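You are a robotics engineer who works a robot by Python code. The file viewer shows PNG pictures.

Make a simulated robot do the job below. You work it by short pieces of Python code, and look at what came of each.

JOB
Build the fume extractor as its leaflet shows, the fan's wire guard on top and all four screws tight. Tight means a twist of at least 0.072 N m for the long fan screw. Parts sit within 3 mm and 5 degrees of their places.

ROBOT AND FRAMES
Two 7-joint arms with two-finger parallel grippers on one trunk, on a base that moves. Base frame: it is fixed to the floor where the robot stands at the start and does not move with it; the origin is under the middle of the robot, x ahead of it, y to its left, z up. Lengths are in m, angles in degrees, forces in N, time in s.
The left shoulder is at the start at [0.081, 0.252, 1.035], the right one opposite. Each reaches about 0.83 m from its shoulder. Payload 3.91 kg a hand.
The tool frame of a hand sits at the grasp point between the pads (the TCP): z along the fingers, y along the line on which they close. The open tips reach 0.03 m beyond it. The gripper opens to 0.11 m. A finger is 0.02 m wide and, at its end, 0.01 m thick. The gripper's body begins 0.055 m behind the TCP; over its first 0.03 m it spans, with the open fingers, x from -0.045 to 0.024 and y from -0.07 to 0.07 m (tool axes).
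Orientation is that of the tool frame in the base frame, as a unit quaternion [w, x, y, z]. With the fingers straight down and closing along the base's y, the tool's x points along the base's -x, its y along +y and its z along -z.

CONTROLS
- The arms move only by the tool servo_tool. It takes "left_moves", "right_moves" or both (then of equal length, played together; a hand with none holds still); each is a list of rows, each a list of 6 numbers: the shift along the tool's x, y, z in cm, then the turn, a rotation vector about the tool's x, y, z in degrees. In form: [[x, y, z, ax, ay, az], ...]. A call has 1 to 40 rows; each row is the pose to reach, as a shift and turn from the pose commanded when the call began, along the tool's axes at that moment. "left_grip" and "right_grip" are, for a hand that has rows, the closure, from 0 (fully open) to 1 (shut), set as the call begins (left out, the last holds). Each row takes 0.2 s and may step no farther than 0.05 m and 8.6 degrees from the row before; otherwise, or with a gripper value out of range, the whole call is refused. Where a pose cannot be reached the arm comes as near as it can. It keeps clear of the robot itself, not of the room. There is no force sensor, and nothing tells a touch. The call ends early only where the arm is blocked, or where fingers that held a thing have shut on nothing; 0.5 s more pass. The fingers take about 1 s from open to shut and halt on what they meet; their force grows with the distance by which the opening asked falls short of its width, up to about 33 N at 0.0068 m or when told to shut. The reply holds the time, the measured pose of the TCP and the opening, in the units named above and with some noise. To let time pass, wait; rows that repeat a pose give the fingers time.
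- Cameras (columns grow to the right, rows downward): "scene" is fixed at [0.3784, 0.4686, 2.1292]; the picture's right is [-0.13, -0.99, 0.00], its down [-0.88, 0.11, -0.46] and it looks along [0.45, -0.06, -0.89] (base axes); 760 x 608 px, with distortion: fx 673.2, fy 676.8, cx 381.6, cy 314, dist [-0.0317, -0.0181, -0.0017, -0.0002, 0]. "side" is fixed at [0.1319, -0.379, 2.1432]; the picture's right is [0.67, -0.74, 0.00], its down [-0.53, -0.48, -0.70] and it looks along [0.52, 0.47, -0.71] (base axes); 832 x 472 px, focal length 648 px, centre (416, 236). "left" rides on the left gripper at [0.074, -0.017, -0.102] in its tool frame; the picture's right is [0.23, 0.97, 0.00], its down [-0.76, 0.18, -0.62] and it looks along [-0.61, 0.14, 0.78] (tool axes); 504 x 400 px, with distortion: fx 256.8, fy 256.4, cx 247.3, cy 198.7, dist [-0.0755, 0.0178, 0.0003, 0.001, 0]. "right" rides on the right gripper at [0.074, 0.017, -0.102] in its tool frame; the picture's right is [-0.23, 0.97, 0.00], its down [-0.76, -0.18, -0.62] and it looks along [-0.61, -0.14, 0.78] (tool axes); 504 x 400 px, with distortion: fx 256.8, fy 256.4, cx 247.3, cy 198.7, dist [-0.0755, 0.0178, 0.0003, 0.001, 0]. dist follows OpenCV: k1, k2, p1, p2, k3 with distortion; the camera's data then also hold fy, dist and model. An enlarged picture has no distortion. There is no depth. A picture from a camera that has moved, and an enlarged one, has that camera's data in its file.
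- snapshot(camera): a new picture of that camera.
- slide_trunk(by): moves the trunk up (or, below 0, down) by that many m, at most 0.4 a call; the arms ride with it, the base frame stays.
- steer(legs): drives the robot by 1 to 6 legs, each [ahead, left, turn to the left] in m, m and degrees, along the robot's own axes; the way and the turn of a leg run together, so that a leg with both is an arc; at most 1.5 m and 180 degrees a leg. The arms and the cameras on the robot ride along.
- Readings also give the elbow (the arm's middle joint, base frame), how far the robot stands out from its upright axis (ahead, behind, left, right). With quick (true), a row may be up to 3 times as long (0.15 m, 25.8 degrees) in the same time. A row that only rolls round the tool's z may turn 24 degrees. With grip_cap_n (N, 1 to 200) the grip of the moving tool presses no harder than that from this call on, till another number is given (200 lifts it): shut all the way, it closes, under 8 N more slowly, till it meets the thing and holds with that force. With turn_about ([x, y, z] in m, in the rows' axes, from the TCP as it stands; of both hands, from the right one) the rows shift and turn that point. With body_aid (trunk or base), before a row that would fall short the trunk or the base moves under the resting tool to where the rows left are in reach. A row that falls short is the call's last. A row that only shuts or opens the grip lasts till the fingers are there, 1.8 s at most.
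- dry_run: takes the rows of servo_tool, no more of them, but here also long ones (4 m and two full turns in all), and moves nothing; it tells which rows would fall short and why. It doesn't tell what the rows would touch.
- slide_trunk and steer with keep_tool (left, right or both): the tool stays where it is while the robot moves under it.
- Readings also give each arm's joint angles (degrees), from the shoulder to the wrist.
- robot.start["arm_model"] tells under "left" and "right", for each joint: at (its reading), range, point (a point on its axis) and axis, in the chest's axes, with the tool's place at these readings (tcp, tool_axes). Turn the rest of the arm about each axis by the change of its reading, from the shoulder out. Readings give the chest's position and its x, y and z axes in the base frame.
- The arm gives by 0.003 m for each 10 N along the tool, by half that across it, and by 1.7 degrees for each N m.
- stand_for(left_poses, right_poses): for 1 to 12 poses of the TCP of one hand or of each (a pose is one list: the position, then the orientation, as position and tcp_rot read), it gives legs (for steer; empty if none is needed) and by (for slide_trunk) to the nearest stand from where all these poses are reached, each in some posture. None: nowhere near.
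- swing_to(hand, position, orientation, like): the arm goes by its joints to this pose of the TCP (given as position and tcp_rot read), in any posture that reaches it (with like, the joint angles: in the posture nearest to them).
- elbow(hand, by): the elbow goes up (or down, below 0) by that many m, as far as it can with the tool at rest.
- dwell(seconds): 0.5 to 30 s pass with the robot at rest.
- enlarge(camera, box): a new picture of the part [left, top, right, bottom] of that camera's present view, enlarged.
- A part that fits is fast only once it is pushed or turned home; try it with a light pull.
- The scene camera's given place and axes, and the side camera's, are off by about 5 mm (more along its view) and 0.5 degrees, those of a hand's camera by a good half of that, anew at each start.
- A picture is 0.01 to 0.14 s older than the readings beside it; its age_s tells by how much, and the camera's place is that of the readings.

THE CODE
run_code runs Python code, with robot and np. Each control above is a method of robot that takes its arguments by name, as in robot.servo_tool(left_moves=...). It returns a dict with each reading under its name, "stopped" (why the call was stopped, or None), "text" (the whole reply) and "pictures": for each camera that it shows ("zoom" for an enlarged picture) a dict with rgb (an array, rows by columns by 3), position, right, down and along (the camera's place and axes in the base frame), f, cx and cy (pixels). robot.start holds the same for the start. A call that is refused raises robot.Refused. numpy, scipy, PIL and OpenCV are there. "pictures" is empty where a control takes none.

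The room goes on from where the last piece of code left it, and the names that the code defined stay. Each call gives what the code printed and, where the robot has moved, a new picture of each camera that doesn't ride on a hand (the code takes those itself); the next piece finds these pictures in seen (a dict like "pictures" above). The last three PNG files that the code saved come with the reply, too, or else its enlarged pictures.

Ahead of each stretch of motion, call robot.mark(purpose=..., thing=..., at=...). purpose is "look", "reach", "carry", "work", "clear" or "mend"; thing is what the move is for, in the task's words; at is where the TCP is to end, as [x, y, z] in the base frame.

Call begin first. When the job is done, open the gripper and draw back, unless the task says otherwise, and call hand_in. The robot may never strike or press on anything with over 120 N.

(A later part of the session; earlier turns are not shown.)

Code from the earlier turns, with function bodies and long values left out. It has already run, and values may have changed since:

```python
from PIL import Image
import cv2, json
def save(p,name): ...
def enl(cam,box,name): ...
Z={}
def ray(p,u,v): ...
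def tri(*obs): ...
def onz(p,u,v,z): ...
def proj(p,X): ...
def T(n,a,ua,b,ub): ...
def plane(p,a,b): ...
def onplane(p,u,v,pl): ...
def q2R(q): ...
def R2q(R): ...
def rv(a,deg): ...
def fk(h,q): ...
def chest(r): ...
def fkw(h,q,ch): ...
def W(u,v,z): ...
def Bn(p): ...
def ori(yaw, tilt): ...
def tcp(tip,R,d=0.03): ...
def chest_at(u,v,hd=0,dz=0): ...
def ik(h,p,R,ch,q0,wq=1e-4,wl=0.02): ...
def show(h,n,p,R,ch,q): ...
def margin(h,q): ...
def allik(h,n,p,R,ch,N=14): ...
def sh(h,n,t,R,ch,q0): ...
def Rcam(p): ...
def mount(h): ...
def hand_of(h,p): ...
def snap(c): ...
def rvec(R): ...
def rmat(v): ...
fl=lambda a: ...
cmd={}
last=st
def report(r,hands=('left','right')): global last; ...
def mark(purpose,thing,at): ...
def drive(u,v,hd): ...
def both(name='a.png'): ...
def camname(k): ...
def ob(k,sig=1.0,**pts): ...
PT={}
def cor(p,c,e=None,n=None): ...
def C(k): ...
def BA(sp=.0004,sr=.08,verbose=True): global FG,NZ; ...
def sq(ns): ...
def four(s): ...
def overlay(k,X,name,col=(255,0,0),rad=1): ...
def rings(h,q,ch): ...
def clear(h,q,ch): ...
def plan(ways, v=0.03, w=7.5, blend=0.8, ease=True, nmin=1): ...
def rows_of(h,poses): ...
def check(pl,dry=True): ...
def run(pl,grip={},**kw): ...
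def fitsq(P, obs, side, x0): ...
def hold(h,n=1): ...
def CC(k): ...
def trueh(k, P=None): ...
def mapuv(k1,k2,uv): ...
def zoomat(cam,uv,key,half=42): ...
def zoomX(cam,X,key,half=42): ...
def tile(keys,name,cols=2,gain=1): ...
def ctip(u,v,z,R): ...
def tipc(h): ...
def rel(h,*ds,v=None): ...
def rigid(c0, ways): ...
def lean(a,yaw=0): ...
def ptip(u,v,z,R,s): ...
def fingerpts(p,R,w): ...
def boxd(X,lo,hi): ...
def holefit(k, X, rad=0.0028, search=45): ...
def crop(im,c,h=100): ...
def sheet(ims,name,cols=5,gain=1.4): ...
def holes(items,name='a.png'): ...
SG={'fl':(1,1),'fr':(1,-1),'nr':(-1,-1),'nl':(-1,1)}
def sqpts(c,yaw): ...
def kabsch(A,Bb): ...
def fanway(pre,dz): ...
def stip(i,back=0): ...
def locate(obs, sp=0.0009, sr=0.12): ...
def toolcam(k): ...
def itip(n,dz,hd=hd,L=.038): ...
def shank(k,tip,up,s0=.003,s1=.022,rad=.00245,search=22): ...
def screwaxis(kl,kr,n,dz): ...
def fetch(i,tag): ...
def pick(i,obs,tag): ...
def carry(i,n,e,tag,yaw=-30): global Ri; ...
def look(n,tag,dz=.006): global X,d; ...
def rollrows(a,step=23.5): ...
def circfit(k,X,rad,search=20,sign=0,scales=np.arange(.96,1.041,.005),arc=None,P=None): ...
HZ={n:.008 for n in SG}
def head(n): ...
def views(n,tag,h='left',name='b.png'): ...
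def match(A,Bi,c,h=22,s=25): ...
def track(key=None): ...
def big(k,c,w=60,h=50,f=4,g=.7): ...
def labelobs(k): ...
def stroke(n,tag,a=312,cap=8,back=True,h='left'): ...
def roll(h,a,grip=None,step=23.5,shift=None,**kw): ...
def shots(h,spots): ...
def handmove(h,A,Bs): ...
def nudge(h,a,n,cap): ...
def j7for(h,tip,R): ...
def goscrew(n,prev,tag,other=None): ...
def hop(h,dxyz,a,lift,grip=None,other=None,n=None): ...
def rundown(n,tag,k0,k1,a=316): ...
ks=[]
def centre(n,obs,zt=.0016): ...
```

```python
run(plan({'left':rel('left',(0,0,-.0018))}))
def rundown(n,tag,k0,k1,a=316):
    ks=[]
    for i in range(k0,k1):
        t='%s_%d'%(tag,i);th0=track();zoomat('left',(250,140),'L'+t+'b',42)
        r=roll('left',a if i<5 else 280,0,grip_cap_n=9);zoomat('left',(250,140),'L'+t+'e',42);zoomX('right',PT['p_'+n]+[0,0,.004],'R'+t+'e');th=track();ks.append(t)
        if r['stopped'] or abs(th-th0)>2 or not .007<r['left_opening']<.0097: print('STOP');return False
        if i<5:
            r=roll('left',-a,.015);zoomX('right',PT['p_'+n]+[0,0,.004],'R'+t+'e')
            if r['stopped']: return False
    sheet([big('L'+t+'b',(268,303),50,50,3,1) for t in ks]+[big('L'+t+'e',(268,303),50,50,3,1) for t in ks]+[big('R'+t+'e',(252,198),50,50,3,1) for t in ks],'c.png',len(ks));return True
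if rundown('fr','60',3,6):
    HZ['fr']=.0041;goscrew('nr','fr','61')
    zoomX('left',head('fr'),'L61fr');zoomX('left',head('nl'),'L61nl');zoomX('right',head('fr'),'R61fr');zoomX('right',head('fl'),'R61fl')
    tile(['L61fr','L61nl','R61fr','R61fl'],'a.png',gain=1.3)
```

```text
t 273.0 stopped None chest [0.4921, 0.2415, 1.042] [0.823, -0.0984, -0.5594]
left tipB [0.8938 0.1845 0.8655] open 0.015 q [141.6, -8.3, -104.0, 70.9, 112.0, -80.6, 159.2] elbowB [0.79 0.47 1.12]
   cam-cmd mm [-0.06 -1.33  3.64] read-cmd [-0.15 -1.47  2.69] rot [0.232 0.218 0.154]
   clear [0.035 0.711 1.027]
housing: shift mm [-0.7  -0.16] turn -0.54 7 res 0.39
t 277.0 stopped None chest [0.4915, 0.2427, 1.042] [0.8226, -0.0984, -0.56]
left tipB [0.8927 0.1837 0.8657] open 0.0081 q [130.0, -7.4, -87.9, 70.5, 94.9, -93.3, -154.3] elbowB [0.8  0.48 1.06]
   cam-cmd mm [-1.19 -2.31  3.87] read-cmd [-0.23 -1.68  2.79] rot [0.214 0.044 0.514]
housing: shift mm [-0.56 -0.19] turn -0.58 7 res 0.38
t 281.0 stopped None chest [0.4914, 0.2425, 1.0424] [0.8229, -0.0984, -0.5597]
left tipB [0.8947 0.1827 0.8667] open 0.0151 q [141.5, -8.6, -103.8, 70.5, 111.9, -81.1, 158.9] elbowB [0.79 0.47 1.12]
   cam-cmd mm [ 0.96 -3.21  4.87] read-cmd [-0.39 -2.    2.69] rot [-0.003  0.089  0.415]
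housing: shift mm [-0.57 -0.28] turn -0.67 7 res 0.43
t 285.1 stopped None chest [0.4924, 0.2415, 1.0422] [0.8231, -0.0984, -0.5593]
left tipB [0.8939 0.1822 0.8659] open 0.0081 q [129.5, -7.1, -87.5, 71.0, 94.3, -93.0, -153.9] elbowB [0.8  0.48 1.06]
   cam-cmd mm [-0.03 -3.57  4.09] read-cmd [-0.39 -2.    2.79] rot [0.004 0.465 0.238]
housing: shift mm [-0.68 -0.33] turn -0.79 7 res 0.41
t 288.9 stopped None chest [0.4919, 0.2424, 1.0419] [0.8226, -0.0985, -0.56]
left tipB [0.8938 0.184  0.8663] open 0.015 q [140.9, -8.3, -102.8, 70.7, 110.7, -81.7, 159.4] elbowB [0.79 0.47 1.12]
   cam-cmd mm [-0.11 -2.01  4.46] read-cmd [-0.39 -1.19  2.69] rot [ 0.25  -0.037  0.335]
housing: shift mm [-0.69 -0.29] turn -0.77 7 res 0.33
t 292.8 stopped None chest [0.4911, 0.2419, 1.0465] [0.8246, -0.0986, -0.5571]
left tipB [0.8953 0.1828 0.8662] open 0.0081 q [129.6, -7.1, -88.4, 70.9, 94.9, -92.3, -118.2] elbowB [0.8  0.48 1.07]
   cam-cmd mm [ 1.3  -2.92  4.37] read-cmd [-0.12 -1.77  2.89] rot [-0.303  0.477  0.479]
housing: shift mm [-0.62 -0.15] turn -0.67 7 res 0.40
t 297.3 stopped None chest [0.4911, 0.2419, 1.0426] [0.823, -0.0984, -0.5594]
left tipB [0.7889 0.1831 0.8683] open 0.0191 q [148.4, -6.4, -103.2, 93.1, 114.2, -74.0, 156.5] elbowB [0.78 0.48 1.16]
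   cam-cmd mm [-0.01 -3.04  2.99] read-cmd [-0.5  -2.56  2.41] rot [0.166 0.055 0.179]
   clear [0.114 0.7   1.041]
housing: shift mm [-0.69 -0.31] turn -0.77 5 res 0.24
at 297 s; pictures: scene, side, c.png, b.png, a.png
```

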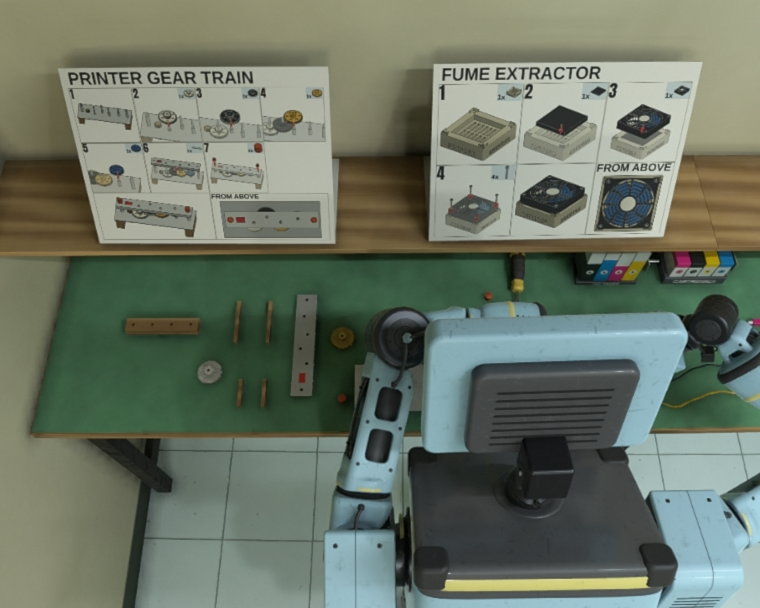

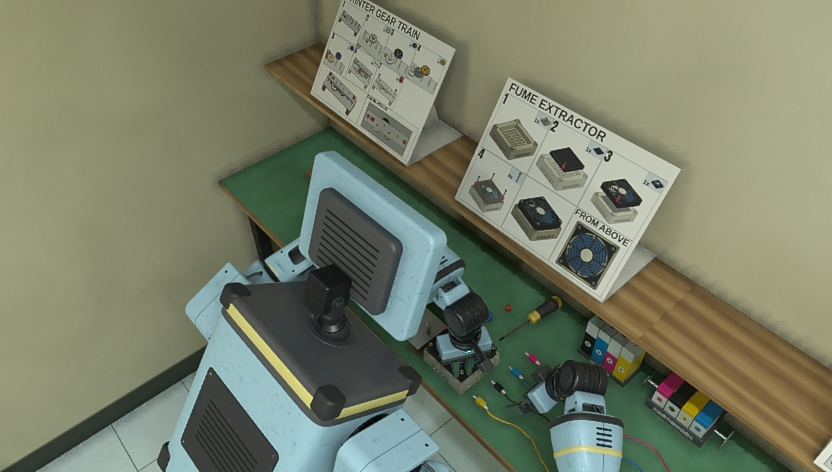

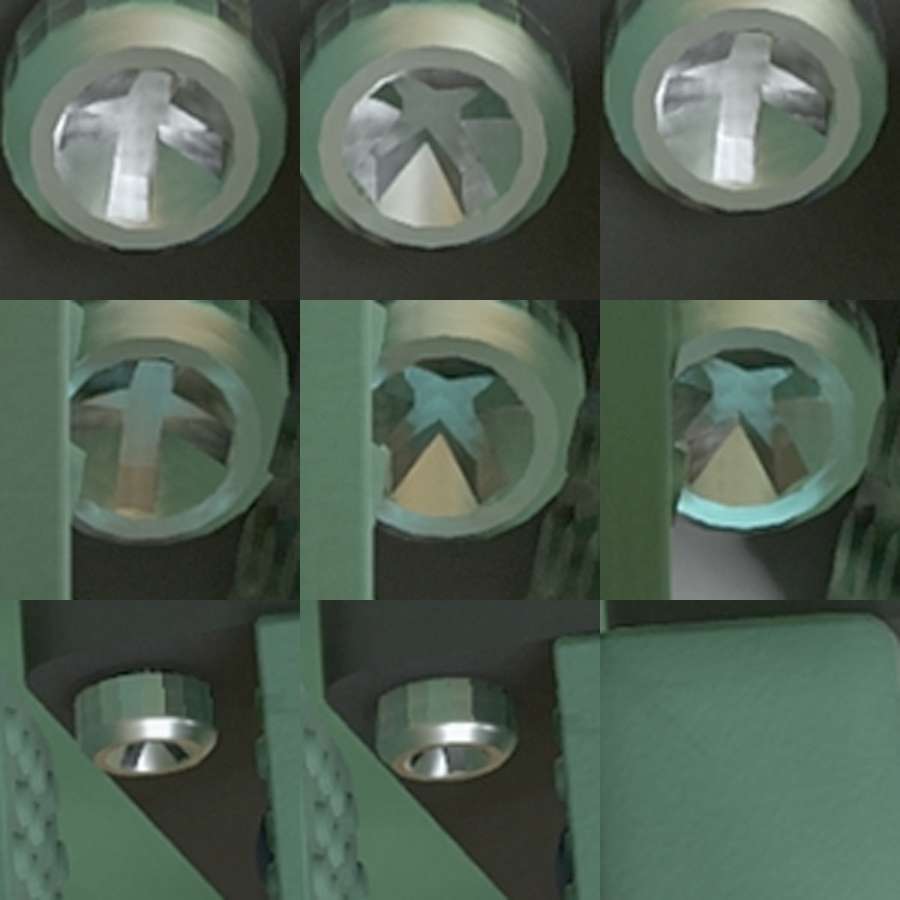

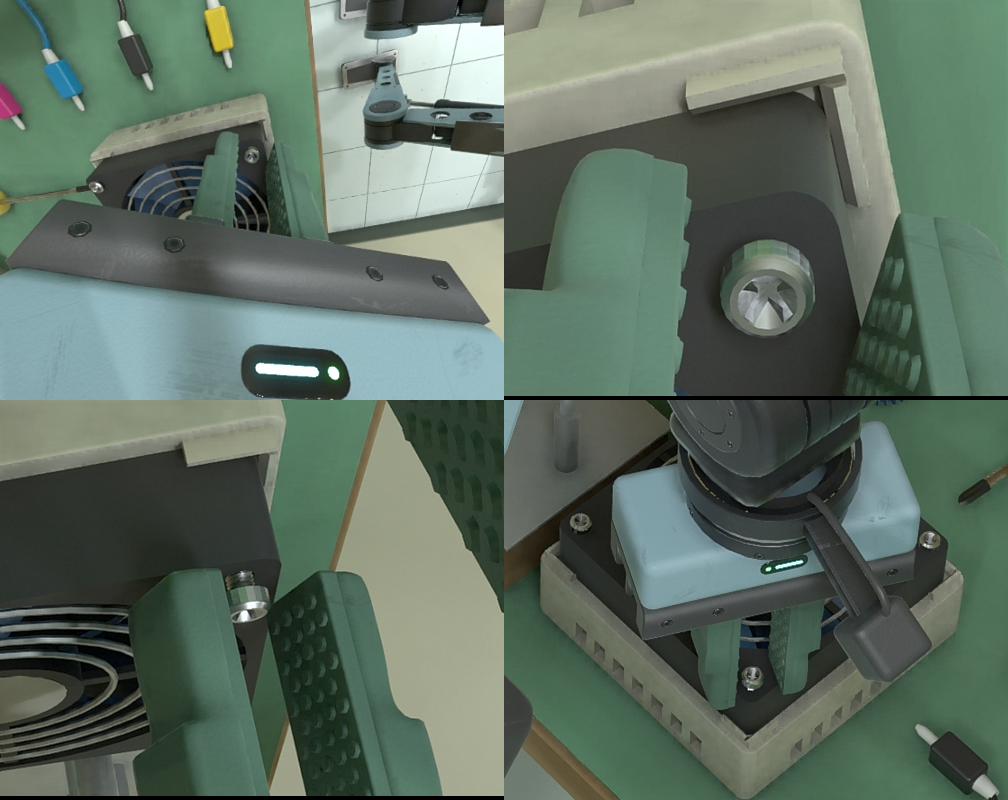

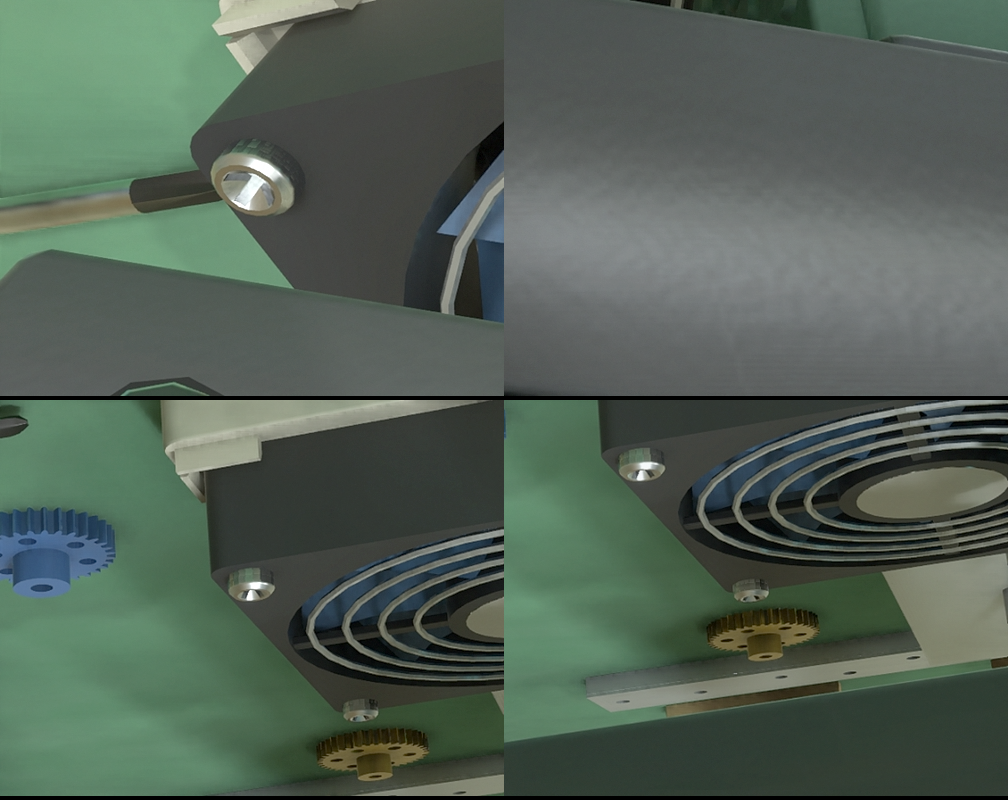

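```python
centre('nr',[(head('nr'),'L61s',263.5,302,1),(head('fr'),'L61fr',247,190,1)],.0014)
if rundown('nr','62',0,3):
    run(plan({'left':rel('left',(0,0,-.0013))}))
    rundown('nr','62',3,6)
views('nr','63')
```

```text
locate left [-0.2   1.13  0.12  0.05  0.04 -0.01] res [ 0.   0.2  0.1 -0.2]
tip rel. hole [-0.0029  0.7024  2.9496]
t 297.7 stopped None chest [0.4911, 0.2419, 1.0426] [0.823, -0.0984, -0.5594]
left tipB [0.7892 0.1843 0.8677] open 0.0191 q [148.3, -6.4, -103.3, 93.2, 114.0, -73.9, 156.5] elbowB [0.78 0.48 1.16]
   cam-cmd mm [ 0.33 -1.2   3.92] read-cmd [-1.48 -2.08  2.76] rot [0.081 0.009 0.302]
   clear [0.114 0.7   1.04 ]
housing: shift mm [-0.72 -0.39] turn -0.74 5 res 0.14
t 302.8 stopped None chest [0.4915, 0.2422, 1.0435] [0.8234, -0.0984, -0.5589]
left tipB [0.7904 0.183  0.8666] open 0.0083 q [129.6, -4.8, -86.1, 93.3, 95.7, -92.9, -154.4] elbowB [0.8  0.49 1.07]
   cam-cmd mm [ 1.51 -2.39  2.87] read-cmd [-1.44 -2.38  2.26] rot [0.006 0.298 0.188]
housing: shift mm [-0.74 -0.25] turn -0.84 6 res 0.27
t 306.8 stopped None chest [0.4921, 0.2423, 1.0426] [0.823, -0.0984, -0.5594]
left tipB [0.7892 0.1838 0.8688] open 0.0151 q [148.2, -6.4, -103.1, 93.1, 113.9, -74.1, 156.4] elbowB [0.77 0.48 1.16]
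   cam-cmd mm [ 0.2  -1.68  5.06] read-cmd [-1.29 -1.96  3.06] rot [ 0.151 -0.11   0.458]
housing: shift mm [-0.99 -0.66] turn -0.96 5 res 0.23
t 311.1 stopped None chest [0.4923, 0.2422, 1.0422] [0.8227, -0.0983, -0.5599]
left tipB [0.7885 0.182  0.8684] open 0.0082 q [129.0, -5.0, -85.2, 93.1, 95.0, -93.9, -154.4] elbowB [0.8  0.49 1.06]
   cam-cmd mm [-0.41 -3.42  4.7 ] read-cmd [-0.14 -2.32  2.56] rot [0.053 0.114 0.308]
housing: shift mm [-0.65 -0.78] turn -0.50 6 res 0.20
t 315.6 stopped None chest [0.492, 0.2422, 1.043] [0.8232, -0.0984, -0.5591]
left tipB [0.7901 0.1835 0.8677] open 0.0155 q [147.7, -6.5, -102.9, 93.1, 113.3, -74.5, 156.8] elbowB [0.78 0.48 1.16]
   cam-cmd mm [ 1.04 -2.1   3.98] read-cmd [-1.19 -3.66  1.86] rot [ 0.197 -0.219  0.308]
housing: shift mm [-0.73 -0.86] turn -0.59 5 res 0.31
t 319.7 stopped None chest [0.4924, 0.2425, 1.0463] [0.8246, -0.0986, -0.5571]
left tipB [0.7889 0.1852 0.8664] open 0.0081 q [128.4, -4.9, -85.5, 93.4, 94.5, -93.7, -154.5] elbowB [0.81 0.49 1.06]
   cam-cmd mm [-0.09 -0.26  2.66] read-cmd [-1.35 -3.17  1.46] rot [0.244 0.101 0.52 ]
housing: shift mm [-0.95 -0.48] turn -0.77 6 res 0.16
t 323.6 stopped None chest [0.4921, 0.2419, 1.0423] [0.8227, -0.0984, -0.5599]
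left tipB [0.7891 0.1835 0.8678] open 0.0149 q [147.1, -6.0, -102.1, 93.6, 112.3, -74.8, 157.5] elbowB [0.78 0.48 1.15]
   cam-cmd mm [ 0.1  -1.75  4.08] read-cmd [-1.35 -3.17  1.86] rot [0.479 0.261 0.194]
t 324.1 stopped None chest [0.4921, 0.2418, 1.0423] [0.8227, -0.0984, -0.5599]
left tipB [0.7889 0.1839 0.8668] open 0.0149 q [146.9, -6.1, -102.1, 93.5, 112.3, -74.9, 157.4] elbowB [0.78 0.48 1.15]
   cam-cmd mm [-0.17 -1.49  4.37] read-cmd [-0.14 -1.52  2.96] rot [0.447 0.042 0.356]
   clear [0.113 0.699 1.036]
housing: shift mm [-1.01 -0.74] turn -0.85 5 res 0.24
t 328.4 stopped None chest [0.4915, 0.2421, 1.043] [0.8234, -0.0984, -0.5589]
left tipB [0.7887 0.1839 0.8668] open 0.0078 q [128.9, -4.8, -85.6, 93.5, 94.9, -93.4, -154.3] elbowB [0.8  0.49 1.07]
   cam-cmd mm [-0.23 -1.43  4.34] read-cmd [-0.16 -1.32  2.96] rot [0.097 0.305 0.455]
housing: shift mm [-0.99 -0.55] turn -0.79 6 res 0.18
t 332.2 stopped None chest [0.4913, 0.2418, 1.0415] [0.8227, -0.0984, -0.5599]
left tipB [0.7898 0.1843 0.8668] open 0.0152 q [146.6, -6.0, -101.8, 93.4, 111.9, -75.4, 157.6] elbowB [0.78 0.49 1.15]
   cam-cmd mm [ 0.82 -1.17  4.33] read-cmd [ 0.21 -1.07  2.96] rot [ 0.266 -0.036  0.119]
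housing: shift mm [-1.12 -0.63] turn -0.89 5 res 0.24
t 336.4 stopped None chest [0.4919, 0.243, 1.0452] [0.8242, -0.0985, -0.5577]
left tipB [0.7893 0.1824 0.8666] open 0.0081 q [128.1, -5.0, -85.2, 93.2, 94.3, -94.1, -154.5] elbowB [0.8  0.49 1.06]
   cam-cmd mm [ 0.37 -2.99  4.15] read-cmd [ 0.36 -1.46  2.86] rot [0.096 0.213 0.486]
housing: shift mm [-0.68 -0.75] turn -0.48 6 res 0.19
t 340.3 stopped None chest [0.4903, 0.2429, 1.042] [0.8225, -0.0984, -0.5602]
left tipB [0.79   0.1826 0.8658] open 0.0147 q [146.1, -6.0, -101.3, 93.2, 111.4, -76.2, 157.6] elbowB [0.79 0.48 1.15]
   cam-cmd mm [ 0.95 -2.9   3.36] read-cmd [ 0.32 -1.16  2.86] rot [ 0.264 -0.136  0.308]
housing: shift mm [-0.77 -0.82] turn -0.55 5 res 0.33
t 344.0 stopped None chest [0.4918, 0.2424, 1.0455] [0.8242, -0.0985, -0.5577]
left tipB [0.7885 0.1829 0.8667] open 0.0078 q [129.3, -4.8, -86.3, 93.4, 95.4, -92.6, -118.4] elbowB [0.81 0.49 1.06]
   cam-cmd mm [-0.46 -2.42  4.23] read-cmd [ 0.07 -1.59  3.06] rot [-0.113  0.279  0.298]
housing: shift mm [-1.07 -0.63] turn -0.91 6 res 0.19
at 344 s; pictures: scene, side, c.png, b.png
```

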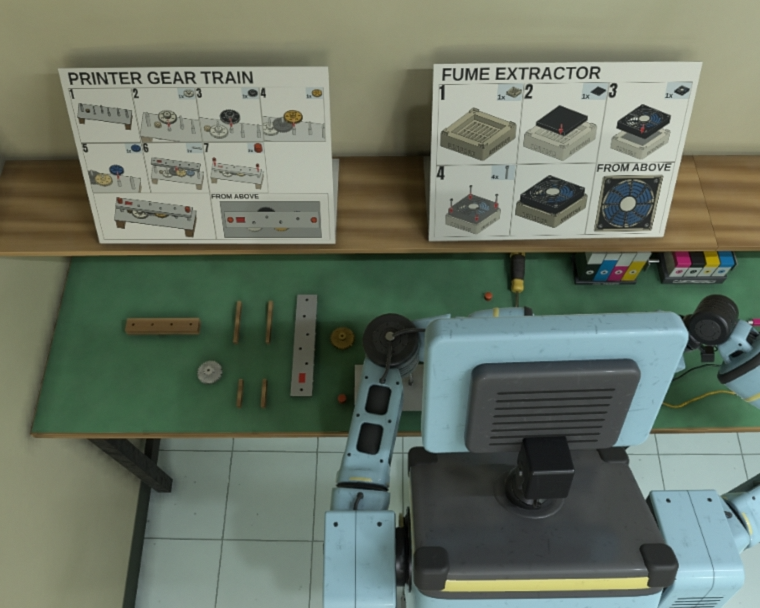

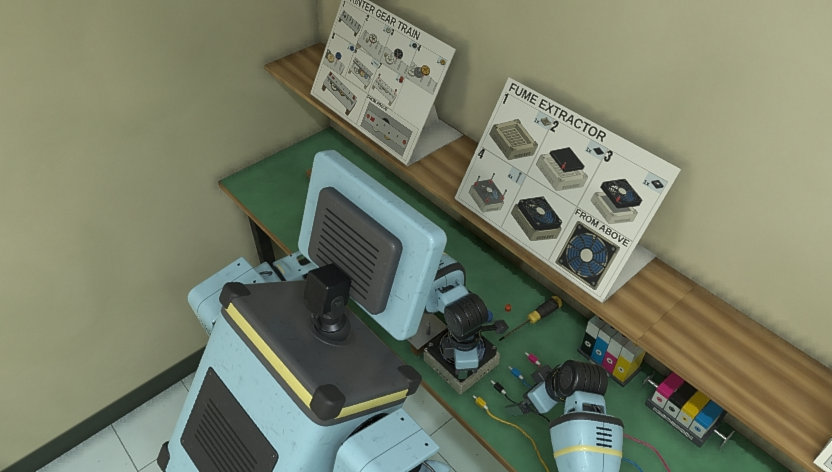

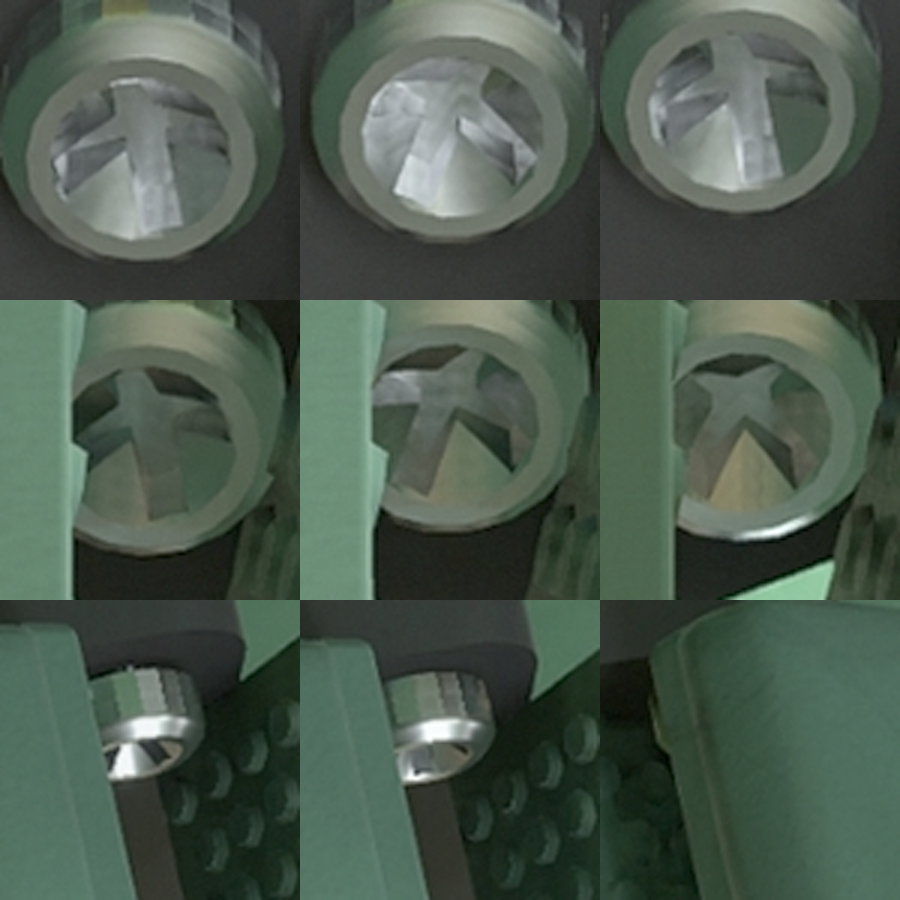

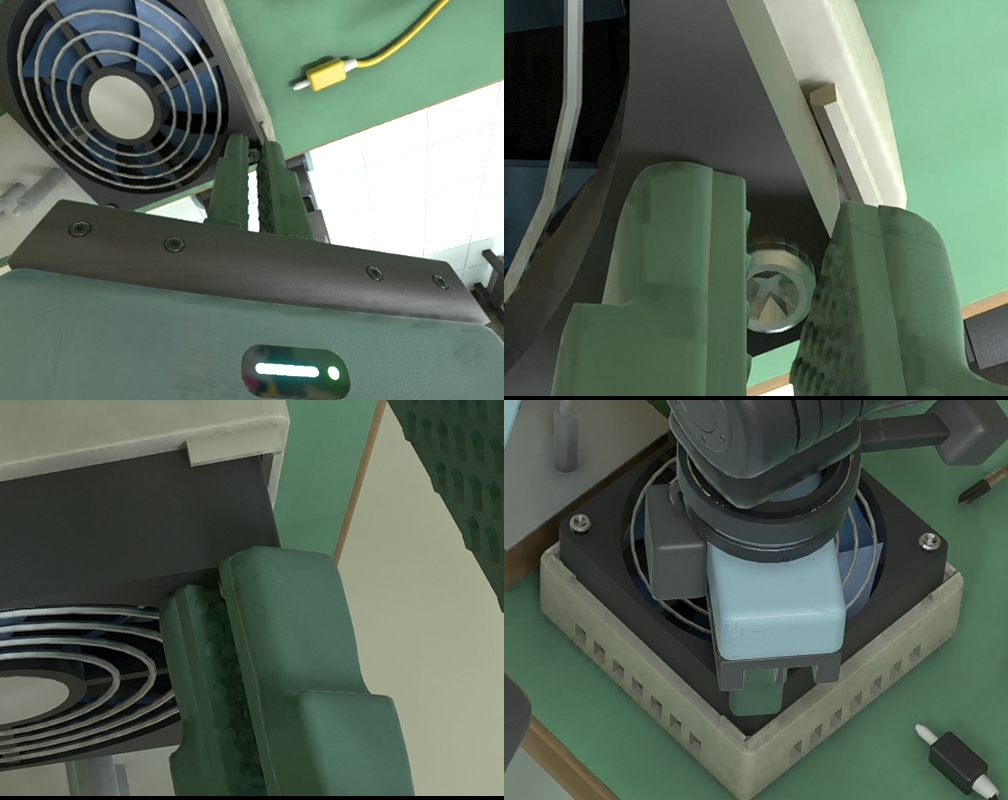

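```python
HZ['nr']=.0041
Z['d_d2']=enl('side',[440,255,580,345],'a.png');Z['s_d2']=enl('scene',[460,245,580,341],'b.png')
DT,e=tri((C('s_d'),358,558),(C('d_d'),358,447),(CC('L59t'),403,224),(CC('R1g'),70,153));print('tip',Bn(DT),e)
DN,e=tri((C('s_d'),361,295),(C('d_d'),519,342),(CC('L59h'),262,220));print('neck',Bn(DN),e)
DA=(DN-DT)/np.linalg.norm(DN-DT);print(Bn(DA),np.linalg.norm(DN-DT))
PROF=[(.103,.011),(.110,.0138),(.125,.0128),(.14,.0152),(.165,.0168),(.188,.0172),(.200,.014),(.204,.008)]
def drivpts(T,A):
    a=np.cross(A,[0.3,0.2,1]);a/=np.linalg.norm(a);b=np.cross(A,a);an=np.radians(np.arange(0,360,20))[:,None]
    return np.vstack([T+A*s+r*(np.cos(an)*a+np.sin(an)*b) for s,r in PROF]+[T+A*s for s in np.arange(0,.1,.01)])
overlay('d_d2',drivpts(DT,DA),'a.png');overlay('s_d',drivpts(DT,DA),'b.png')
```

```text
tip [0.9529 0.2156 0.8069] [0.0004, 0.0008, 0.0006, 0.0005]
neck [1.0544 0.2049 0.812 ] [0.0002, 0.0003, 0.0005]
[ 0.9933 -0.1047  0.0496] 0.10219721711194445
at 344 s; pictures: a.png, b.png
```

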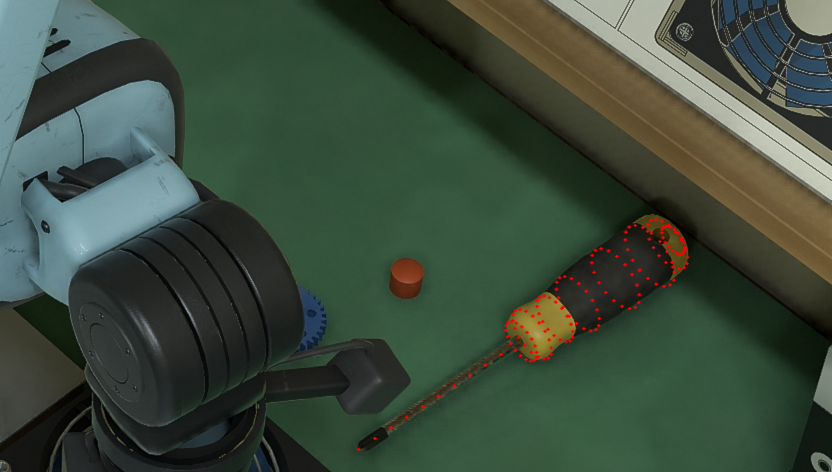

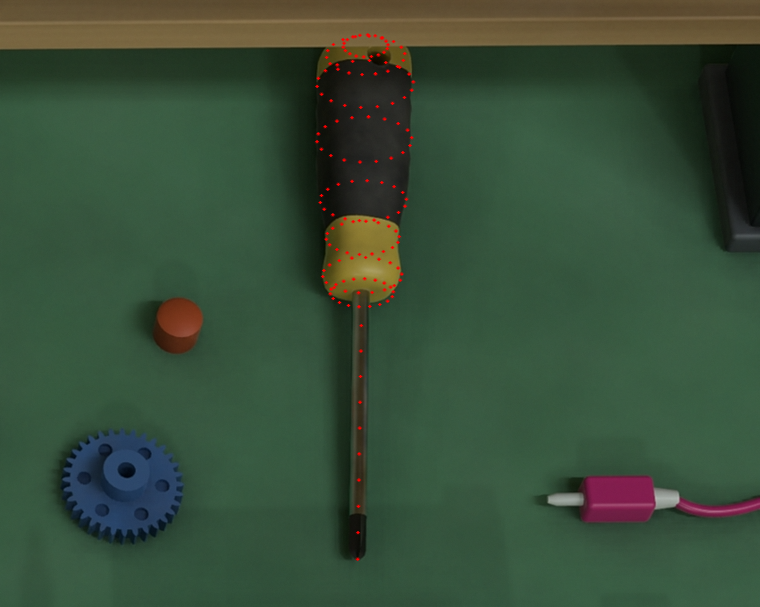

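```python
dy=np.degrees(np.arctan2(Bn(DA)[1],Bn(DA)[0]));Rd=ori(dy,28);SG_=.134
G=DT+DA*SG_;td=G+Rd[:,2]*((G[2]-.8088)/-Rd[2,2]);print(Bn(G),Bn(td))
Gt=Rd.T@(G-tcp(td,Rd));At=Rd.T@DA;print(Gt,At)
Rh=ori(90,60);Gh=W(.85,.06,.96);ph=Gh-Rh@Gt;eh=Rh@At;el=np.degrees(np.arcsin(eh[2]));print(el)
def dry2(L,R_=None,pre=0):
    a={'left_moves':rows_of('left',L)}
    if R_ is not None: a['right_moves']=rows_of('right',R_)
    print(robot.dry_run(**a)['text'])
up=(cmd['left'][0]+W(0,.05,.06),ori(-120,0))
for s in(.16,.17):
    Rl=ori(-90,90-el);pl_=tcp(Gh+eh*(s-SG_),Rl)
    dry2([up,(pl_+eh*.08,Rl),(pl_,Rl)],[cmd['right'],(ph,Rh),(ph,Rh)])
ch=chest(last)
sh('left','hand',pl_+Rl[:,2]*.03,Rl,ch,np.r_[last['left_joint angles'][:6],0]);sh('right','hand',ph+Rh[:,2]*.03,Rh,ch,np.array(last['right_joint angles']))
for n in SG:
    R=ori(-60,0);p=PT['p_'+n]+[0,0,.19+.012]
    q=sh('left',n,p+R[:,2]*.03,R,ch,np.r_[last['left_joint angles'][:6],0]);print(clear('left',q,ch));dry2([up,(p,R)])
sc=snap('scene');sd=snap('side');Z['S2']=sc;Z['D2']=sd
for a,b in(((688,322),(444,240)),((660,447),(408,338)),((428,325),(325,152))): print('head',Bn(tri((C('S2'),*a),(C('D2'),*b))[0]))
```

```text
[1.086  0.2015 0.8136] [1.0885 0.2013 0.8088]
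[-0.      0.      0.0246] [-0.9051 -0.      0.4251]
34.841996308752314
every row is in reach
every row is in reach
  left hand [120.   7. -73.  96.  89. -52.  -2.] m 30 err 0.0000 elbow [0.81 0.56 1.02] wrist [0.85  0.27  1.106]
  right hand [ 95.  74. -51. 111. 137. -69. -60.] m 27 err 0.0000 elbow [ 0.58 -0.27  1.  ] wrist [ 0.85  -0.126  1.067]
  left fl [ 151.    7.  -89.   76.  116. -100.   11.] m 15 err 0.0000 elbow [0.77 0.56 1.19] wrist [0.894 0.288 1.258]
(np.float64(0.03200917469038045), np.float64(0.6300123642339882), np.float64(1.1237812966539944))
every row is in reach
  left fr [ 153.  -12.  -91.   54.  117. -100.    8.] m 11 err 0.0000 elbow [0.76 0.45 1.19] wrist [0.893 0.183 1.257]
(np.float64(0.03139092867179849), np.float64(0.7424387988657717), np.float64(1.1218907950117243))
left hand would fall short: row 2 (row 2: the arm would meet the robot's body; short by 0.014 m and 5.0 degrees; the last pose is in reach with the trunk moved by 0.1 m; with body_aid the robot looks for a place from which the rows are in reach)
  left nr [ 151.   -6.  -81.   80.  116. -100.   31.] m 15 err 0.0000 elbow [0.76 0.48 1.19] wrist [0.788 0.183 1.257]
(np.float64(0.11688348323272313), np.float64(0.7028018826489608), np.float64(1.1245104446622))
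every row is in reach
  left nl [ 151.   12.  -80.   98.  119. -100.   31.] m 15 err 0.0000 elbow [0.77 0.59 1.19] wrist [0.789 0.288 1.257]
(np.float64(0.11492849283782158), np.float64(0.5975366766478661), np.float64(1.1231106437037635))
every row is in reach
head [0.6765 0.1437 1.4124]
head [0.5811 0.1327 1.243 ]
head [0.6738 0.4551 1.4086]
at 344 s; pictures: scene, side
```

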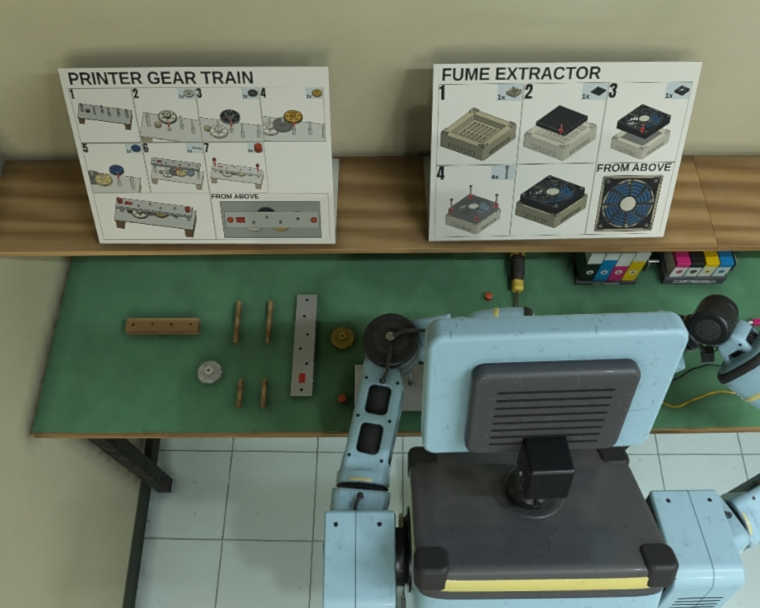

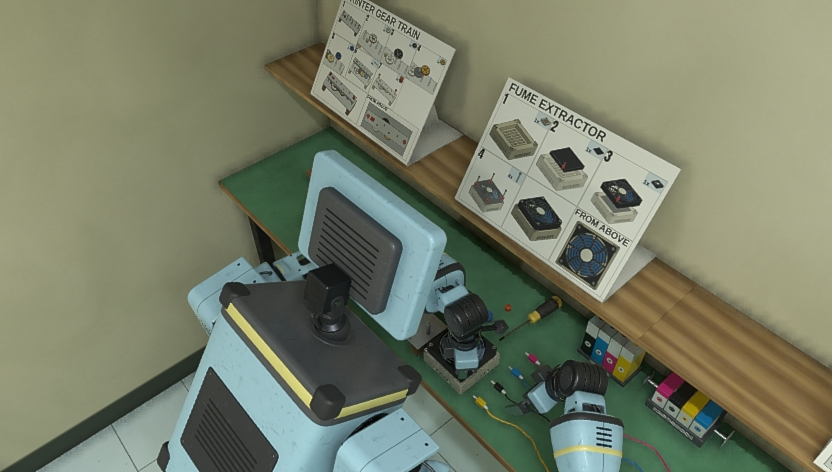

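```python
mark('clear','long fan screw',cmd['left'][0]+[0,0,.04])
run(hold('left'),{'left':.018})
a=tipc('left');Rl0=cmd['left'][1];yl=np.degrees(np.arctan2(*(-Bn(Rl0[:,0]))[[1,0]]));print(yl)
pl1=plan({'left':[(a+W(0,0,.035),ori(yl+12,0),.02),(W(.80,.25,.95),ori(yl+65,14),.03),(W(.81,.27,.99),ori(-100,40),.03),(W(.815,.27,1.0),ori(-90,48))],
 'right':[(W(.865,.045,.897),ori(78,30)),(W(.96,.10,.885),ori(28,29)),(td+W(-.05,-.015,.042),Rd),(td+W(-.012,.001,.026),Rd,.018)]},w=8.3)
check(pl1)
```

```text
t 344.5 stopped None chest [0.4917, 0.2423, 1.0455] [0.8242, -0.0985, -0.5576]
left tipB [0.7886 0.1829 0.8668] open 0.0175 q [129.4, -4.8, -86.3, 93.4, 95.4, -92.6, -118.4] elbowB [0.81 0.49 1.06]
   cam-cmd mm [-0.4  -2.49  4.31] read-cmd [-0.03 -1.61  3.06] rot [-0.12   0.295  0.341]
   clear [0.106 0.699 1.011]
143.33581789392295
left 19 rows; shelf mm [105 104  99  92  85  78  72  67  62  58  57  57  60  64  70  78  85  92  96] wall 0.463 low 0.970 margin 18 err 0.0000 [121.  35. -66. 119. 103. -63.  -4.]
right 19 rows; shelf mm [77 78 78 78 76 74 70 65 59 53 47 41 35 29 23 19 19 25 25] wall 0.980 low 0.938 margin 25 err 0.0000 [118.  20. -82.  81.  58. -84.  67.]
every row is in reach
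at 345 s; pictures: scene, side
```

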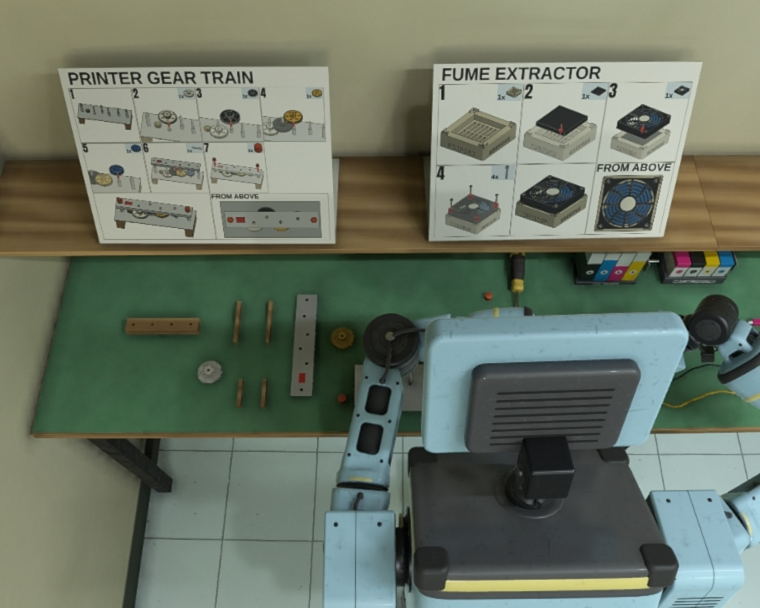

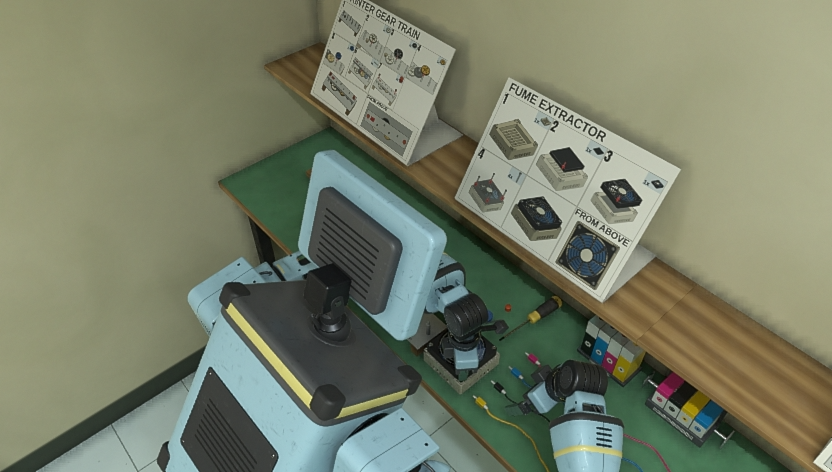

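```python
pl1=plan({'left':[(a+W(0,0,.035),ori(yl+12,0),.02),(W(.80,.25,.95),ori(yl+65,14),.03),(W(.81,.28,.99),ori(-100,40),.03),(W(.815,.28,1.0),ori(-90,48))],
 'right':[(W(.865,.045,.895),ori(78,30)),(W(.96,.095,.878),ori(28,29)),(td+W(-.05,-.018,.036),Rd),(td+W(-.012,.001,.025),Rd,.018)]},w=8.3)
mark('reach','screwdriver',tcp(td,Rd))
r=run(pl1,{'right':.056})
Z['L64'],Z['R64']=both('a.png');Z['R64d']=enl('right',[150,0,400,198],'b.png')
overlay('R64d',drivpts(DT,DA),'b.png')
ks=[]
for n in SG: zoomX('side',head(n),'d64'+n,24);ks.append(cv2.resize(crop(Z['d64'+n]['rgb'],(416,236),70),(250,250),interpolation=cv2.INTER_CUBIC))
sheet(ks,'c.png',4);track()
```

```text
t 348.9 stopped None chest [0.4925, 0.241, 1.0417] [0.8228, -0.0983, -0.5598]
left tipB [0.8151 0.278  1.0051] open 0.0175 q [129.3, 38.3, -73.8, 119.6, 109.6, -56.7, -7.9] elbowB [0.75 0.73 1.07]
   cam-cmd mm [ 0.34 -1.93  4.97] read-cmd [-0.51 -1.48  3.03] rot [ 0.45  -0.222  0.492]
right tipB [1.0767 0.2022 0.8363] open 0.0565 q [115.5, 19.6, -77.4, 81.6, 54.9, -86.2, 65.3] elbowB [ 0.8  -0.04  0.99]
   cam-cmd mm [ 0.03 -0.3   2.46] read-cmd [ 0.59 -0.67  1.61] rot [-0.411 -0.293  0.01 ]
   clear [0.099 0.452 1.002]
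   clear [0.029 0.982 0.93 ]
housing: shift mm [-0.98 -0.37] turn -0.69 7 res 0.29
at 349 s; pictures: scene, side, a.png, b.png, c.png
```

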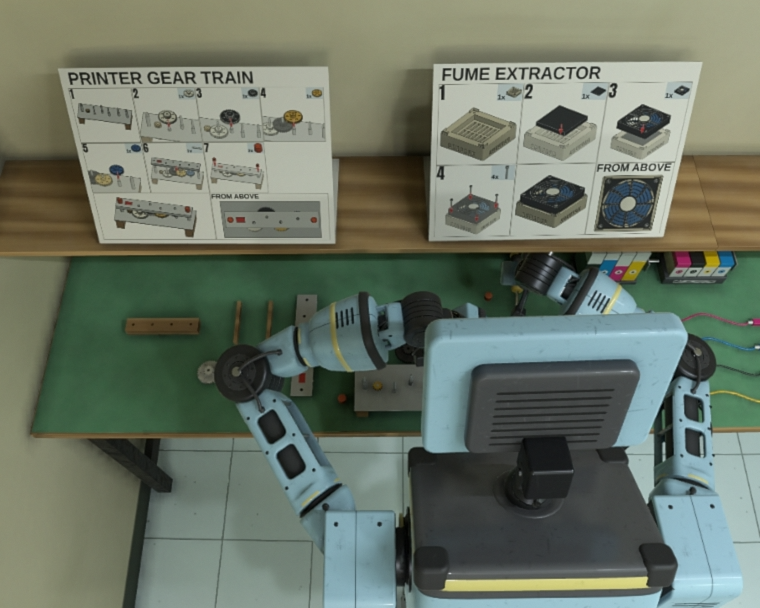

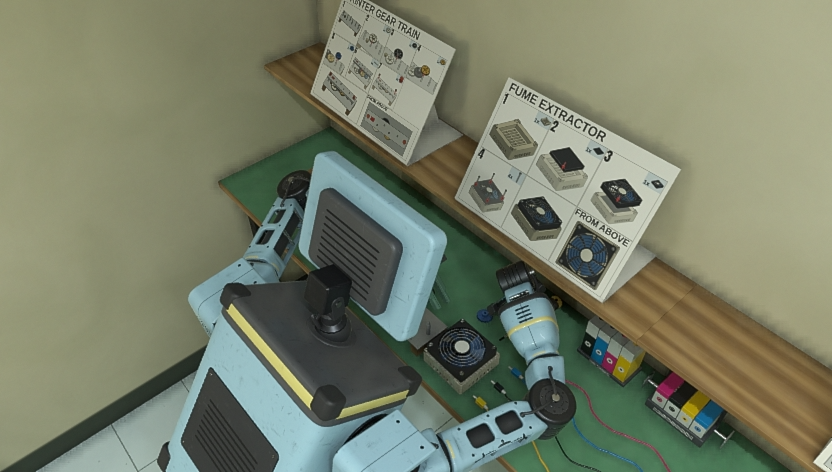

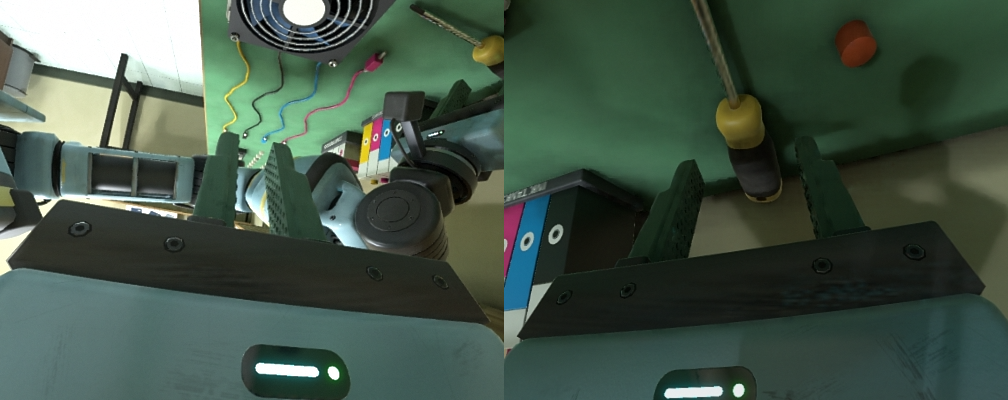

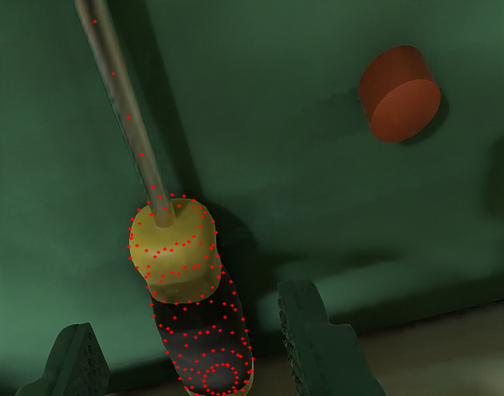

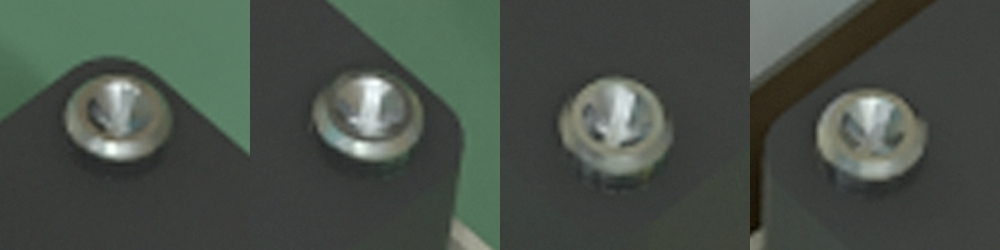

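```python
eR=W(0,-.0003,.002)
r=run(plan({'right':[(td-eR,Rd,.008)]}))
Z['R65d']=enl('right',[130,20,380,218],'b.png')
r=run(hold('right'),{'right':0},grip_cap_n=200);PICK=cmd['right']
Z['R66d']=enl('right',[130,20,380,218],'b.png')
if .02<r['right_opening']<.036:
    mark('carry','screwdriver',ph)
    r=run(plan({'right':rel('right',(-.005,-.002,.02,.008))}))
Z['R67d']=enl('right',[130,20,380,218],'b.png');Z['L67']=enl('left',[354,0,504,119],'b.png')
tile(['R65d','R66d','R67d','L67'],'b.png',gain=1.5)
```

```text
t 350.3 stopped None chest [0.4926, 0.2411, 1.0417] [0.8227, -0.0984, -0.5599]
right tipB [1.0899 0.2009 0.8077] open 0.0565 q [113.2, 18.3, -78.1, 77.7, 53.0, -82.8, 63.9] elbowB [ 0.79 -0.03  0.98]
   cam-cmd mm [ 1.23 -0.87  0.78] read-cmd [ 0.51 -0.27  1.71] rot [-0.435 -0.358  0.044]
   clear [0.047 0.982 0.916]
t 350.8 stopped None chest [0.4926, 0.2411, 1.0417] [0.8227, -0.0984, -0.5599]
right tipB [1.0901 0.2009 0.8077] open 0.0306 q [113.2, 18.4, -78.1, 77.7, 53.0, -82.8, 63.9] elbowB [ 0.79 -0.03  0.98]
   cam-cmd mm [ 1.35 -0.85  0.82] read-cmd [ 0.62 -0.36  1.71] rot [-0.444 -0.377  0.046]
   clear [0.047 0.983 0.916]
t 352.0 stopped None chest [0.4926, 0.2411, 1.0417] [0.8227, -0.0983, -0.5599]
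right tipB [1.0846 0.1998 0.8273] open 0.0302 q [114.6, 19.0, -76.9, 79.5, 54.0, -85.2, 63.9] elbowB [ 0.8  -0.04  0.98]
   cam-cmd mm [0.94 0.08 0.44] read-cmd [1.54 0.35 0.61] rot [-0.384 -0.375 -0.02 ]
   clear [0.033 0.984 0.925]
at 352 s; pictures: scene, side, b.png
```

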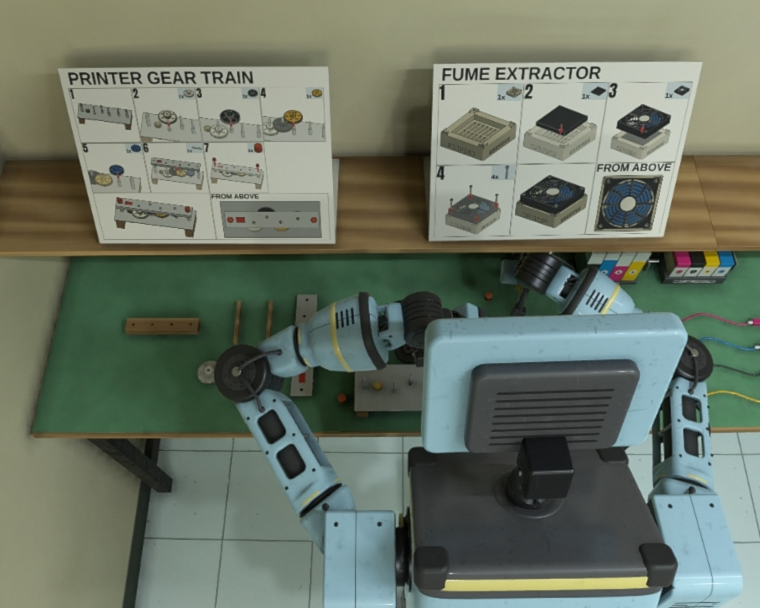

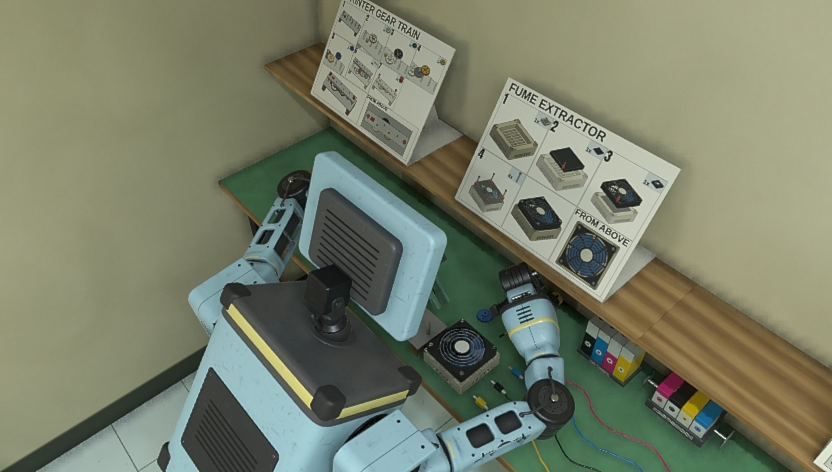

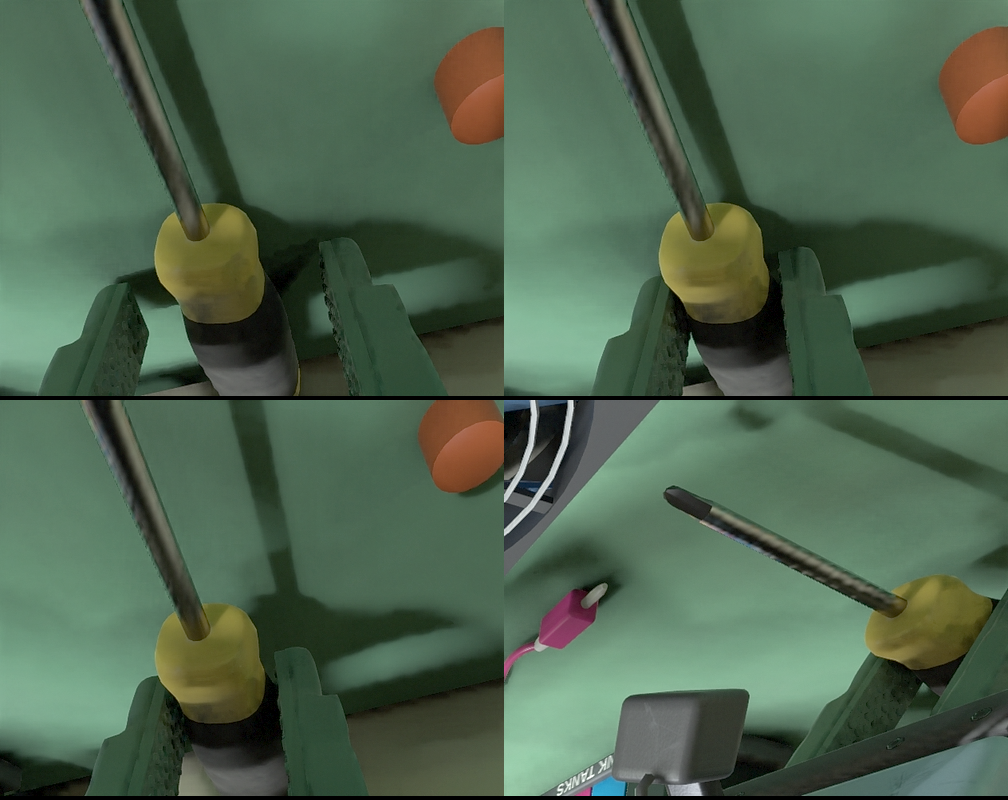

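```python
print(cmd)
print(PICK)
both('now.png')
```

```text
{'right': (array([1.0857, 0.0739, 0.8533]), array([[-0.8611,  0.221 ,  0.4579],
       [ 0.1951,  0.9753, -0.1037],
       [-0.4695,  0.    , -0.8829]])), 'left': (array([0.8449, 0.2044, 1.0201]), array([[ 0.0786,  0.9931, -0.0873],
       [ 0.6645, -0.1175, -0.738 ],
       [-0.7431, -0.    , -0.6691]]))}
(array([1.0909, 0.0753, 0.8333]), array([[-0.8611,  0.221 ,  0.4579],
       [ 0.1951,  0.9753, -0.1037],
       [-0.4695,  0.    , -0.8829]]))
at 352 s; pictures: now.png
```

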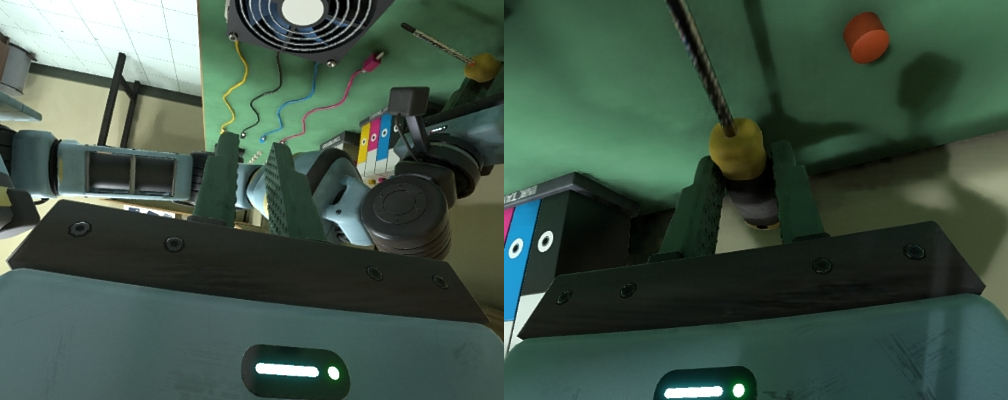

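```python
a=snap('side');b=snap('scene')
Image.fromarray(a['rgb']).save('s1.png');Image.fromarray(b['rgb']).save('s2.png')
```

```text
at 352 s; pictures: s1.png, s2.png
```

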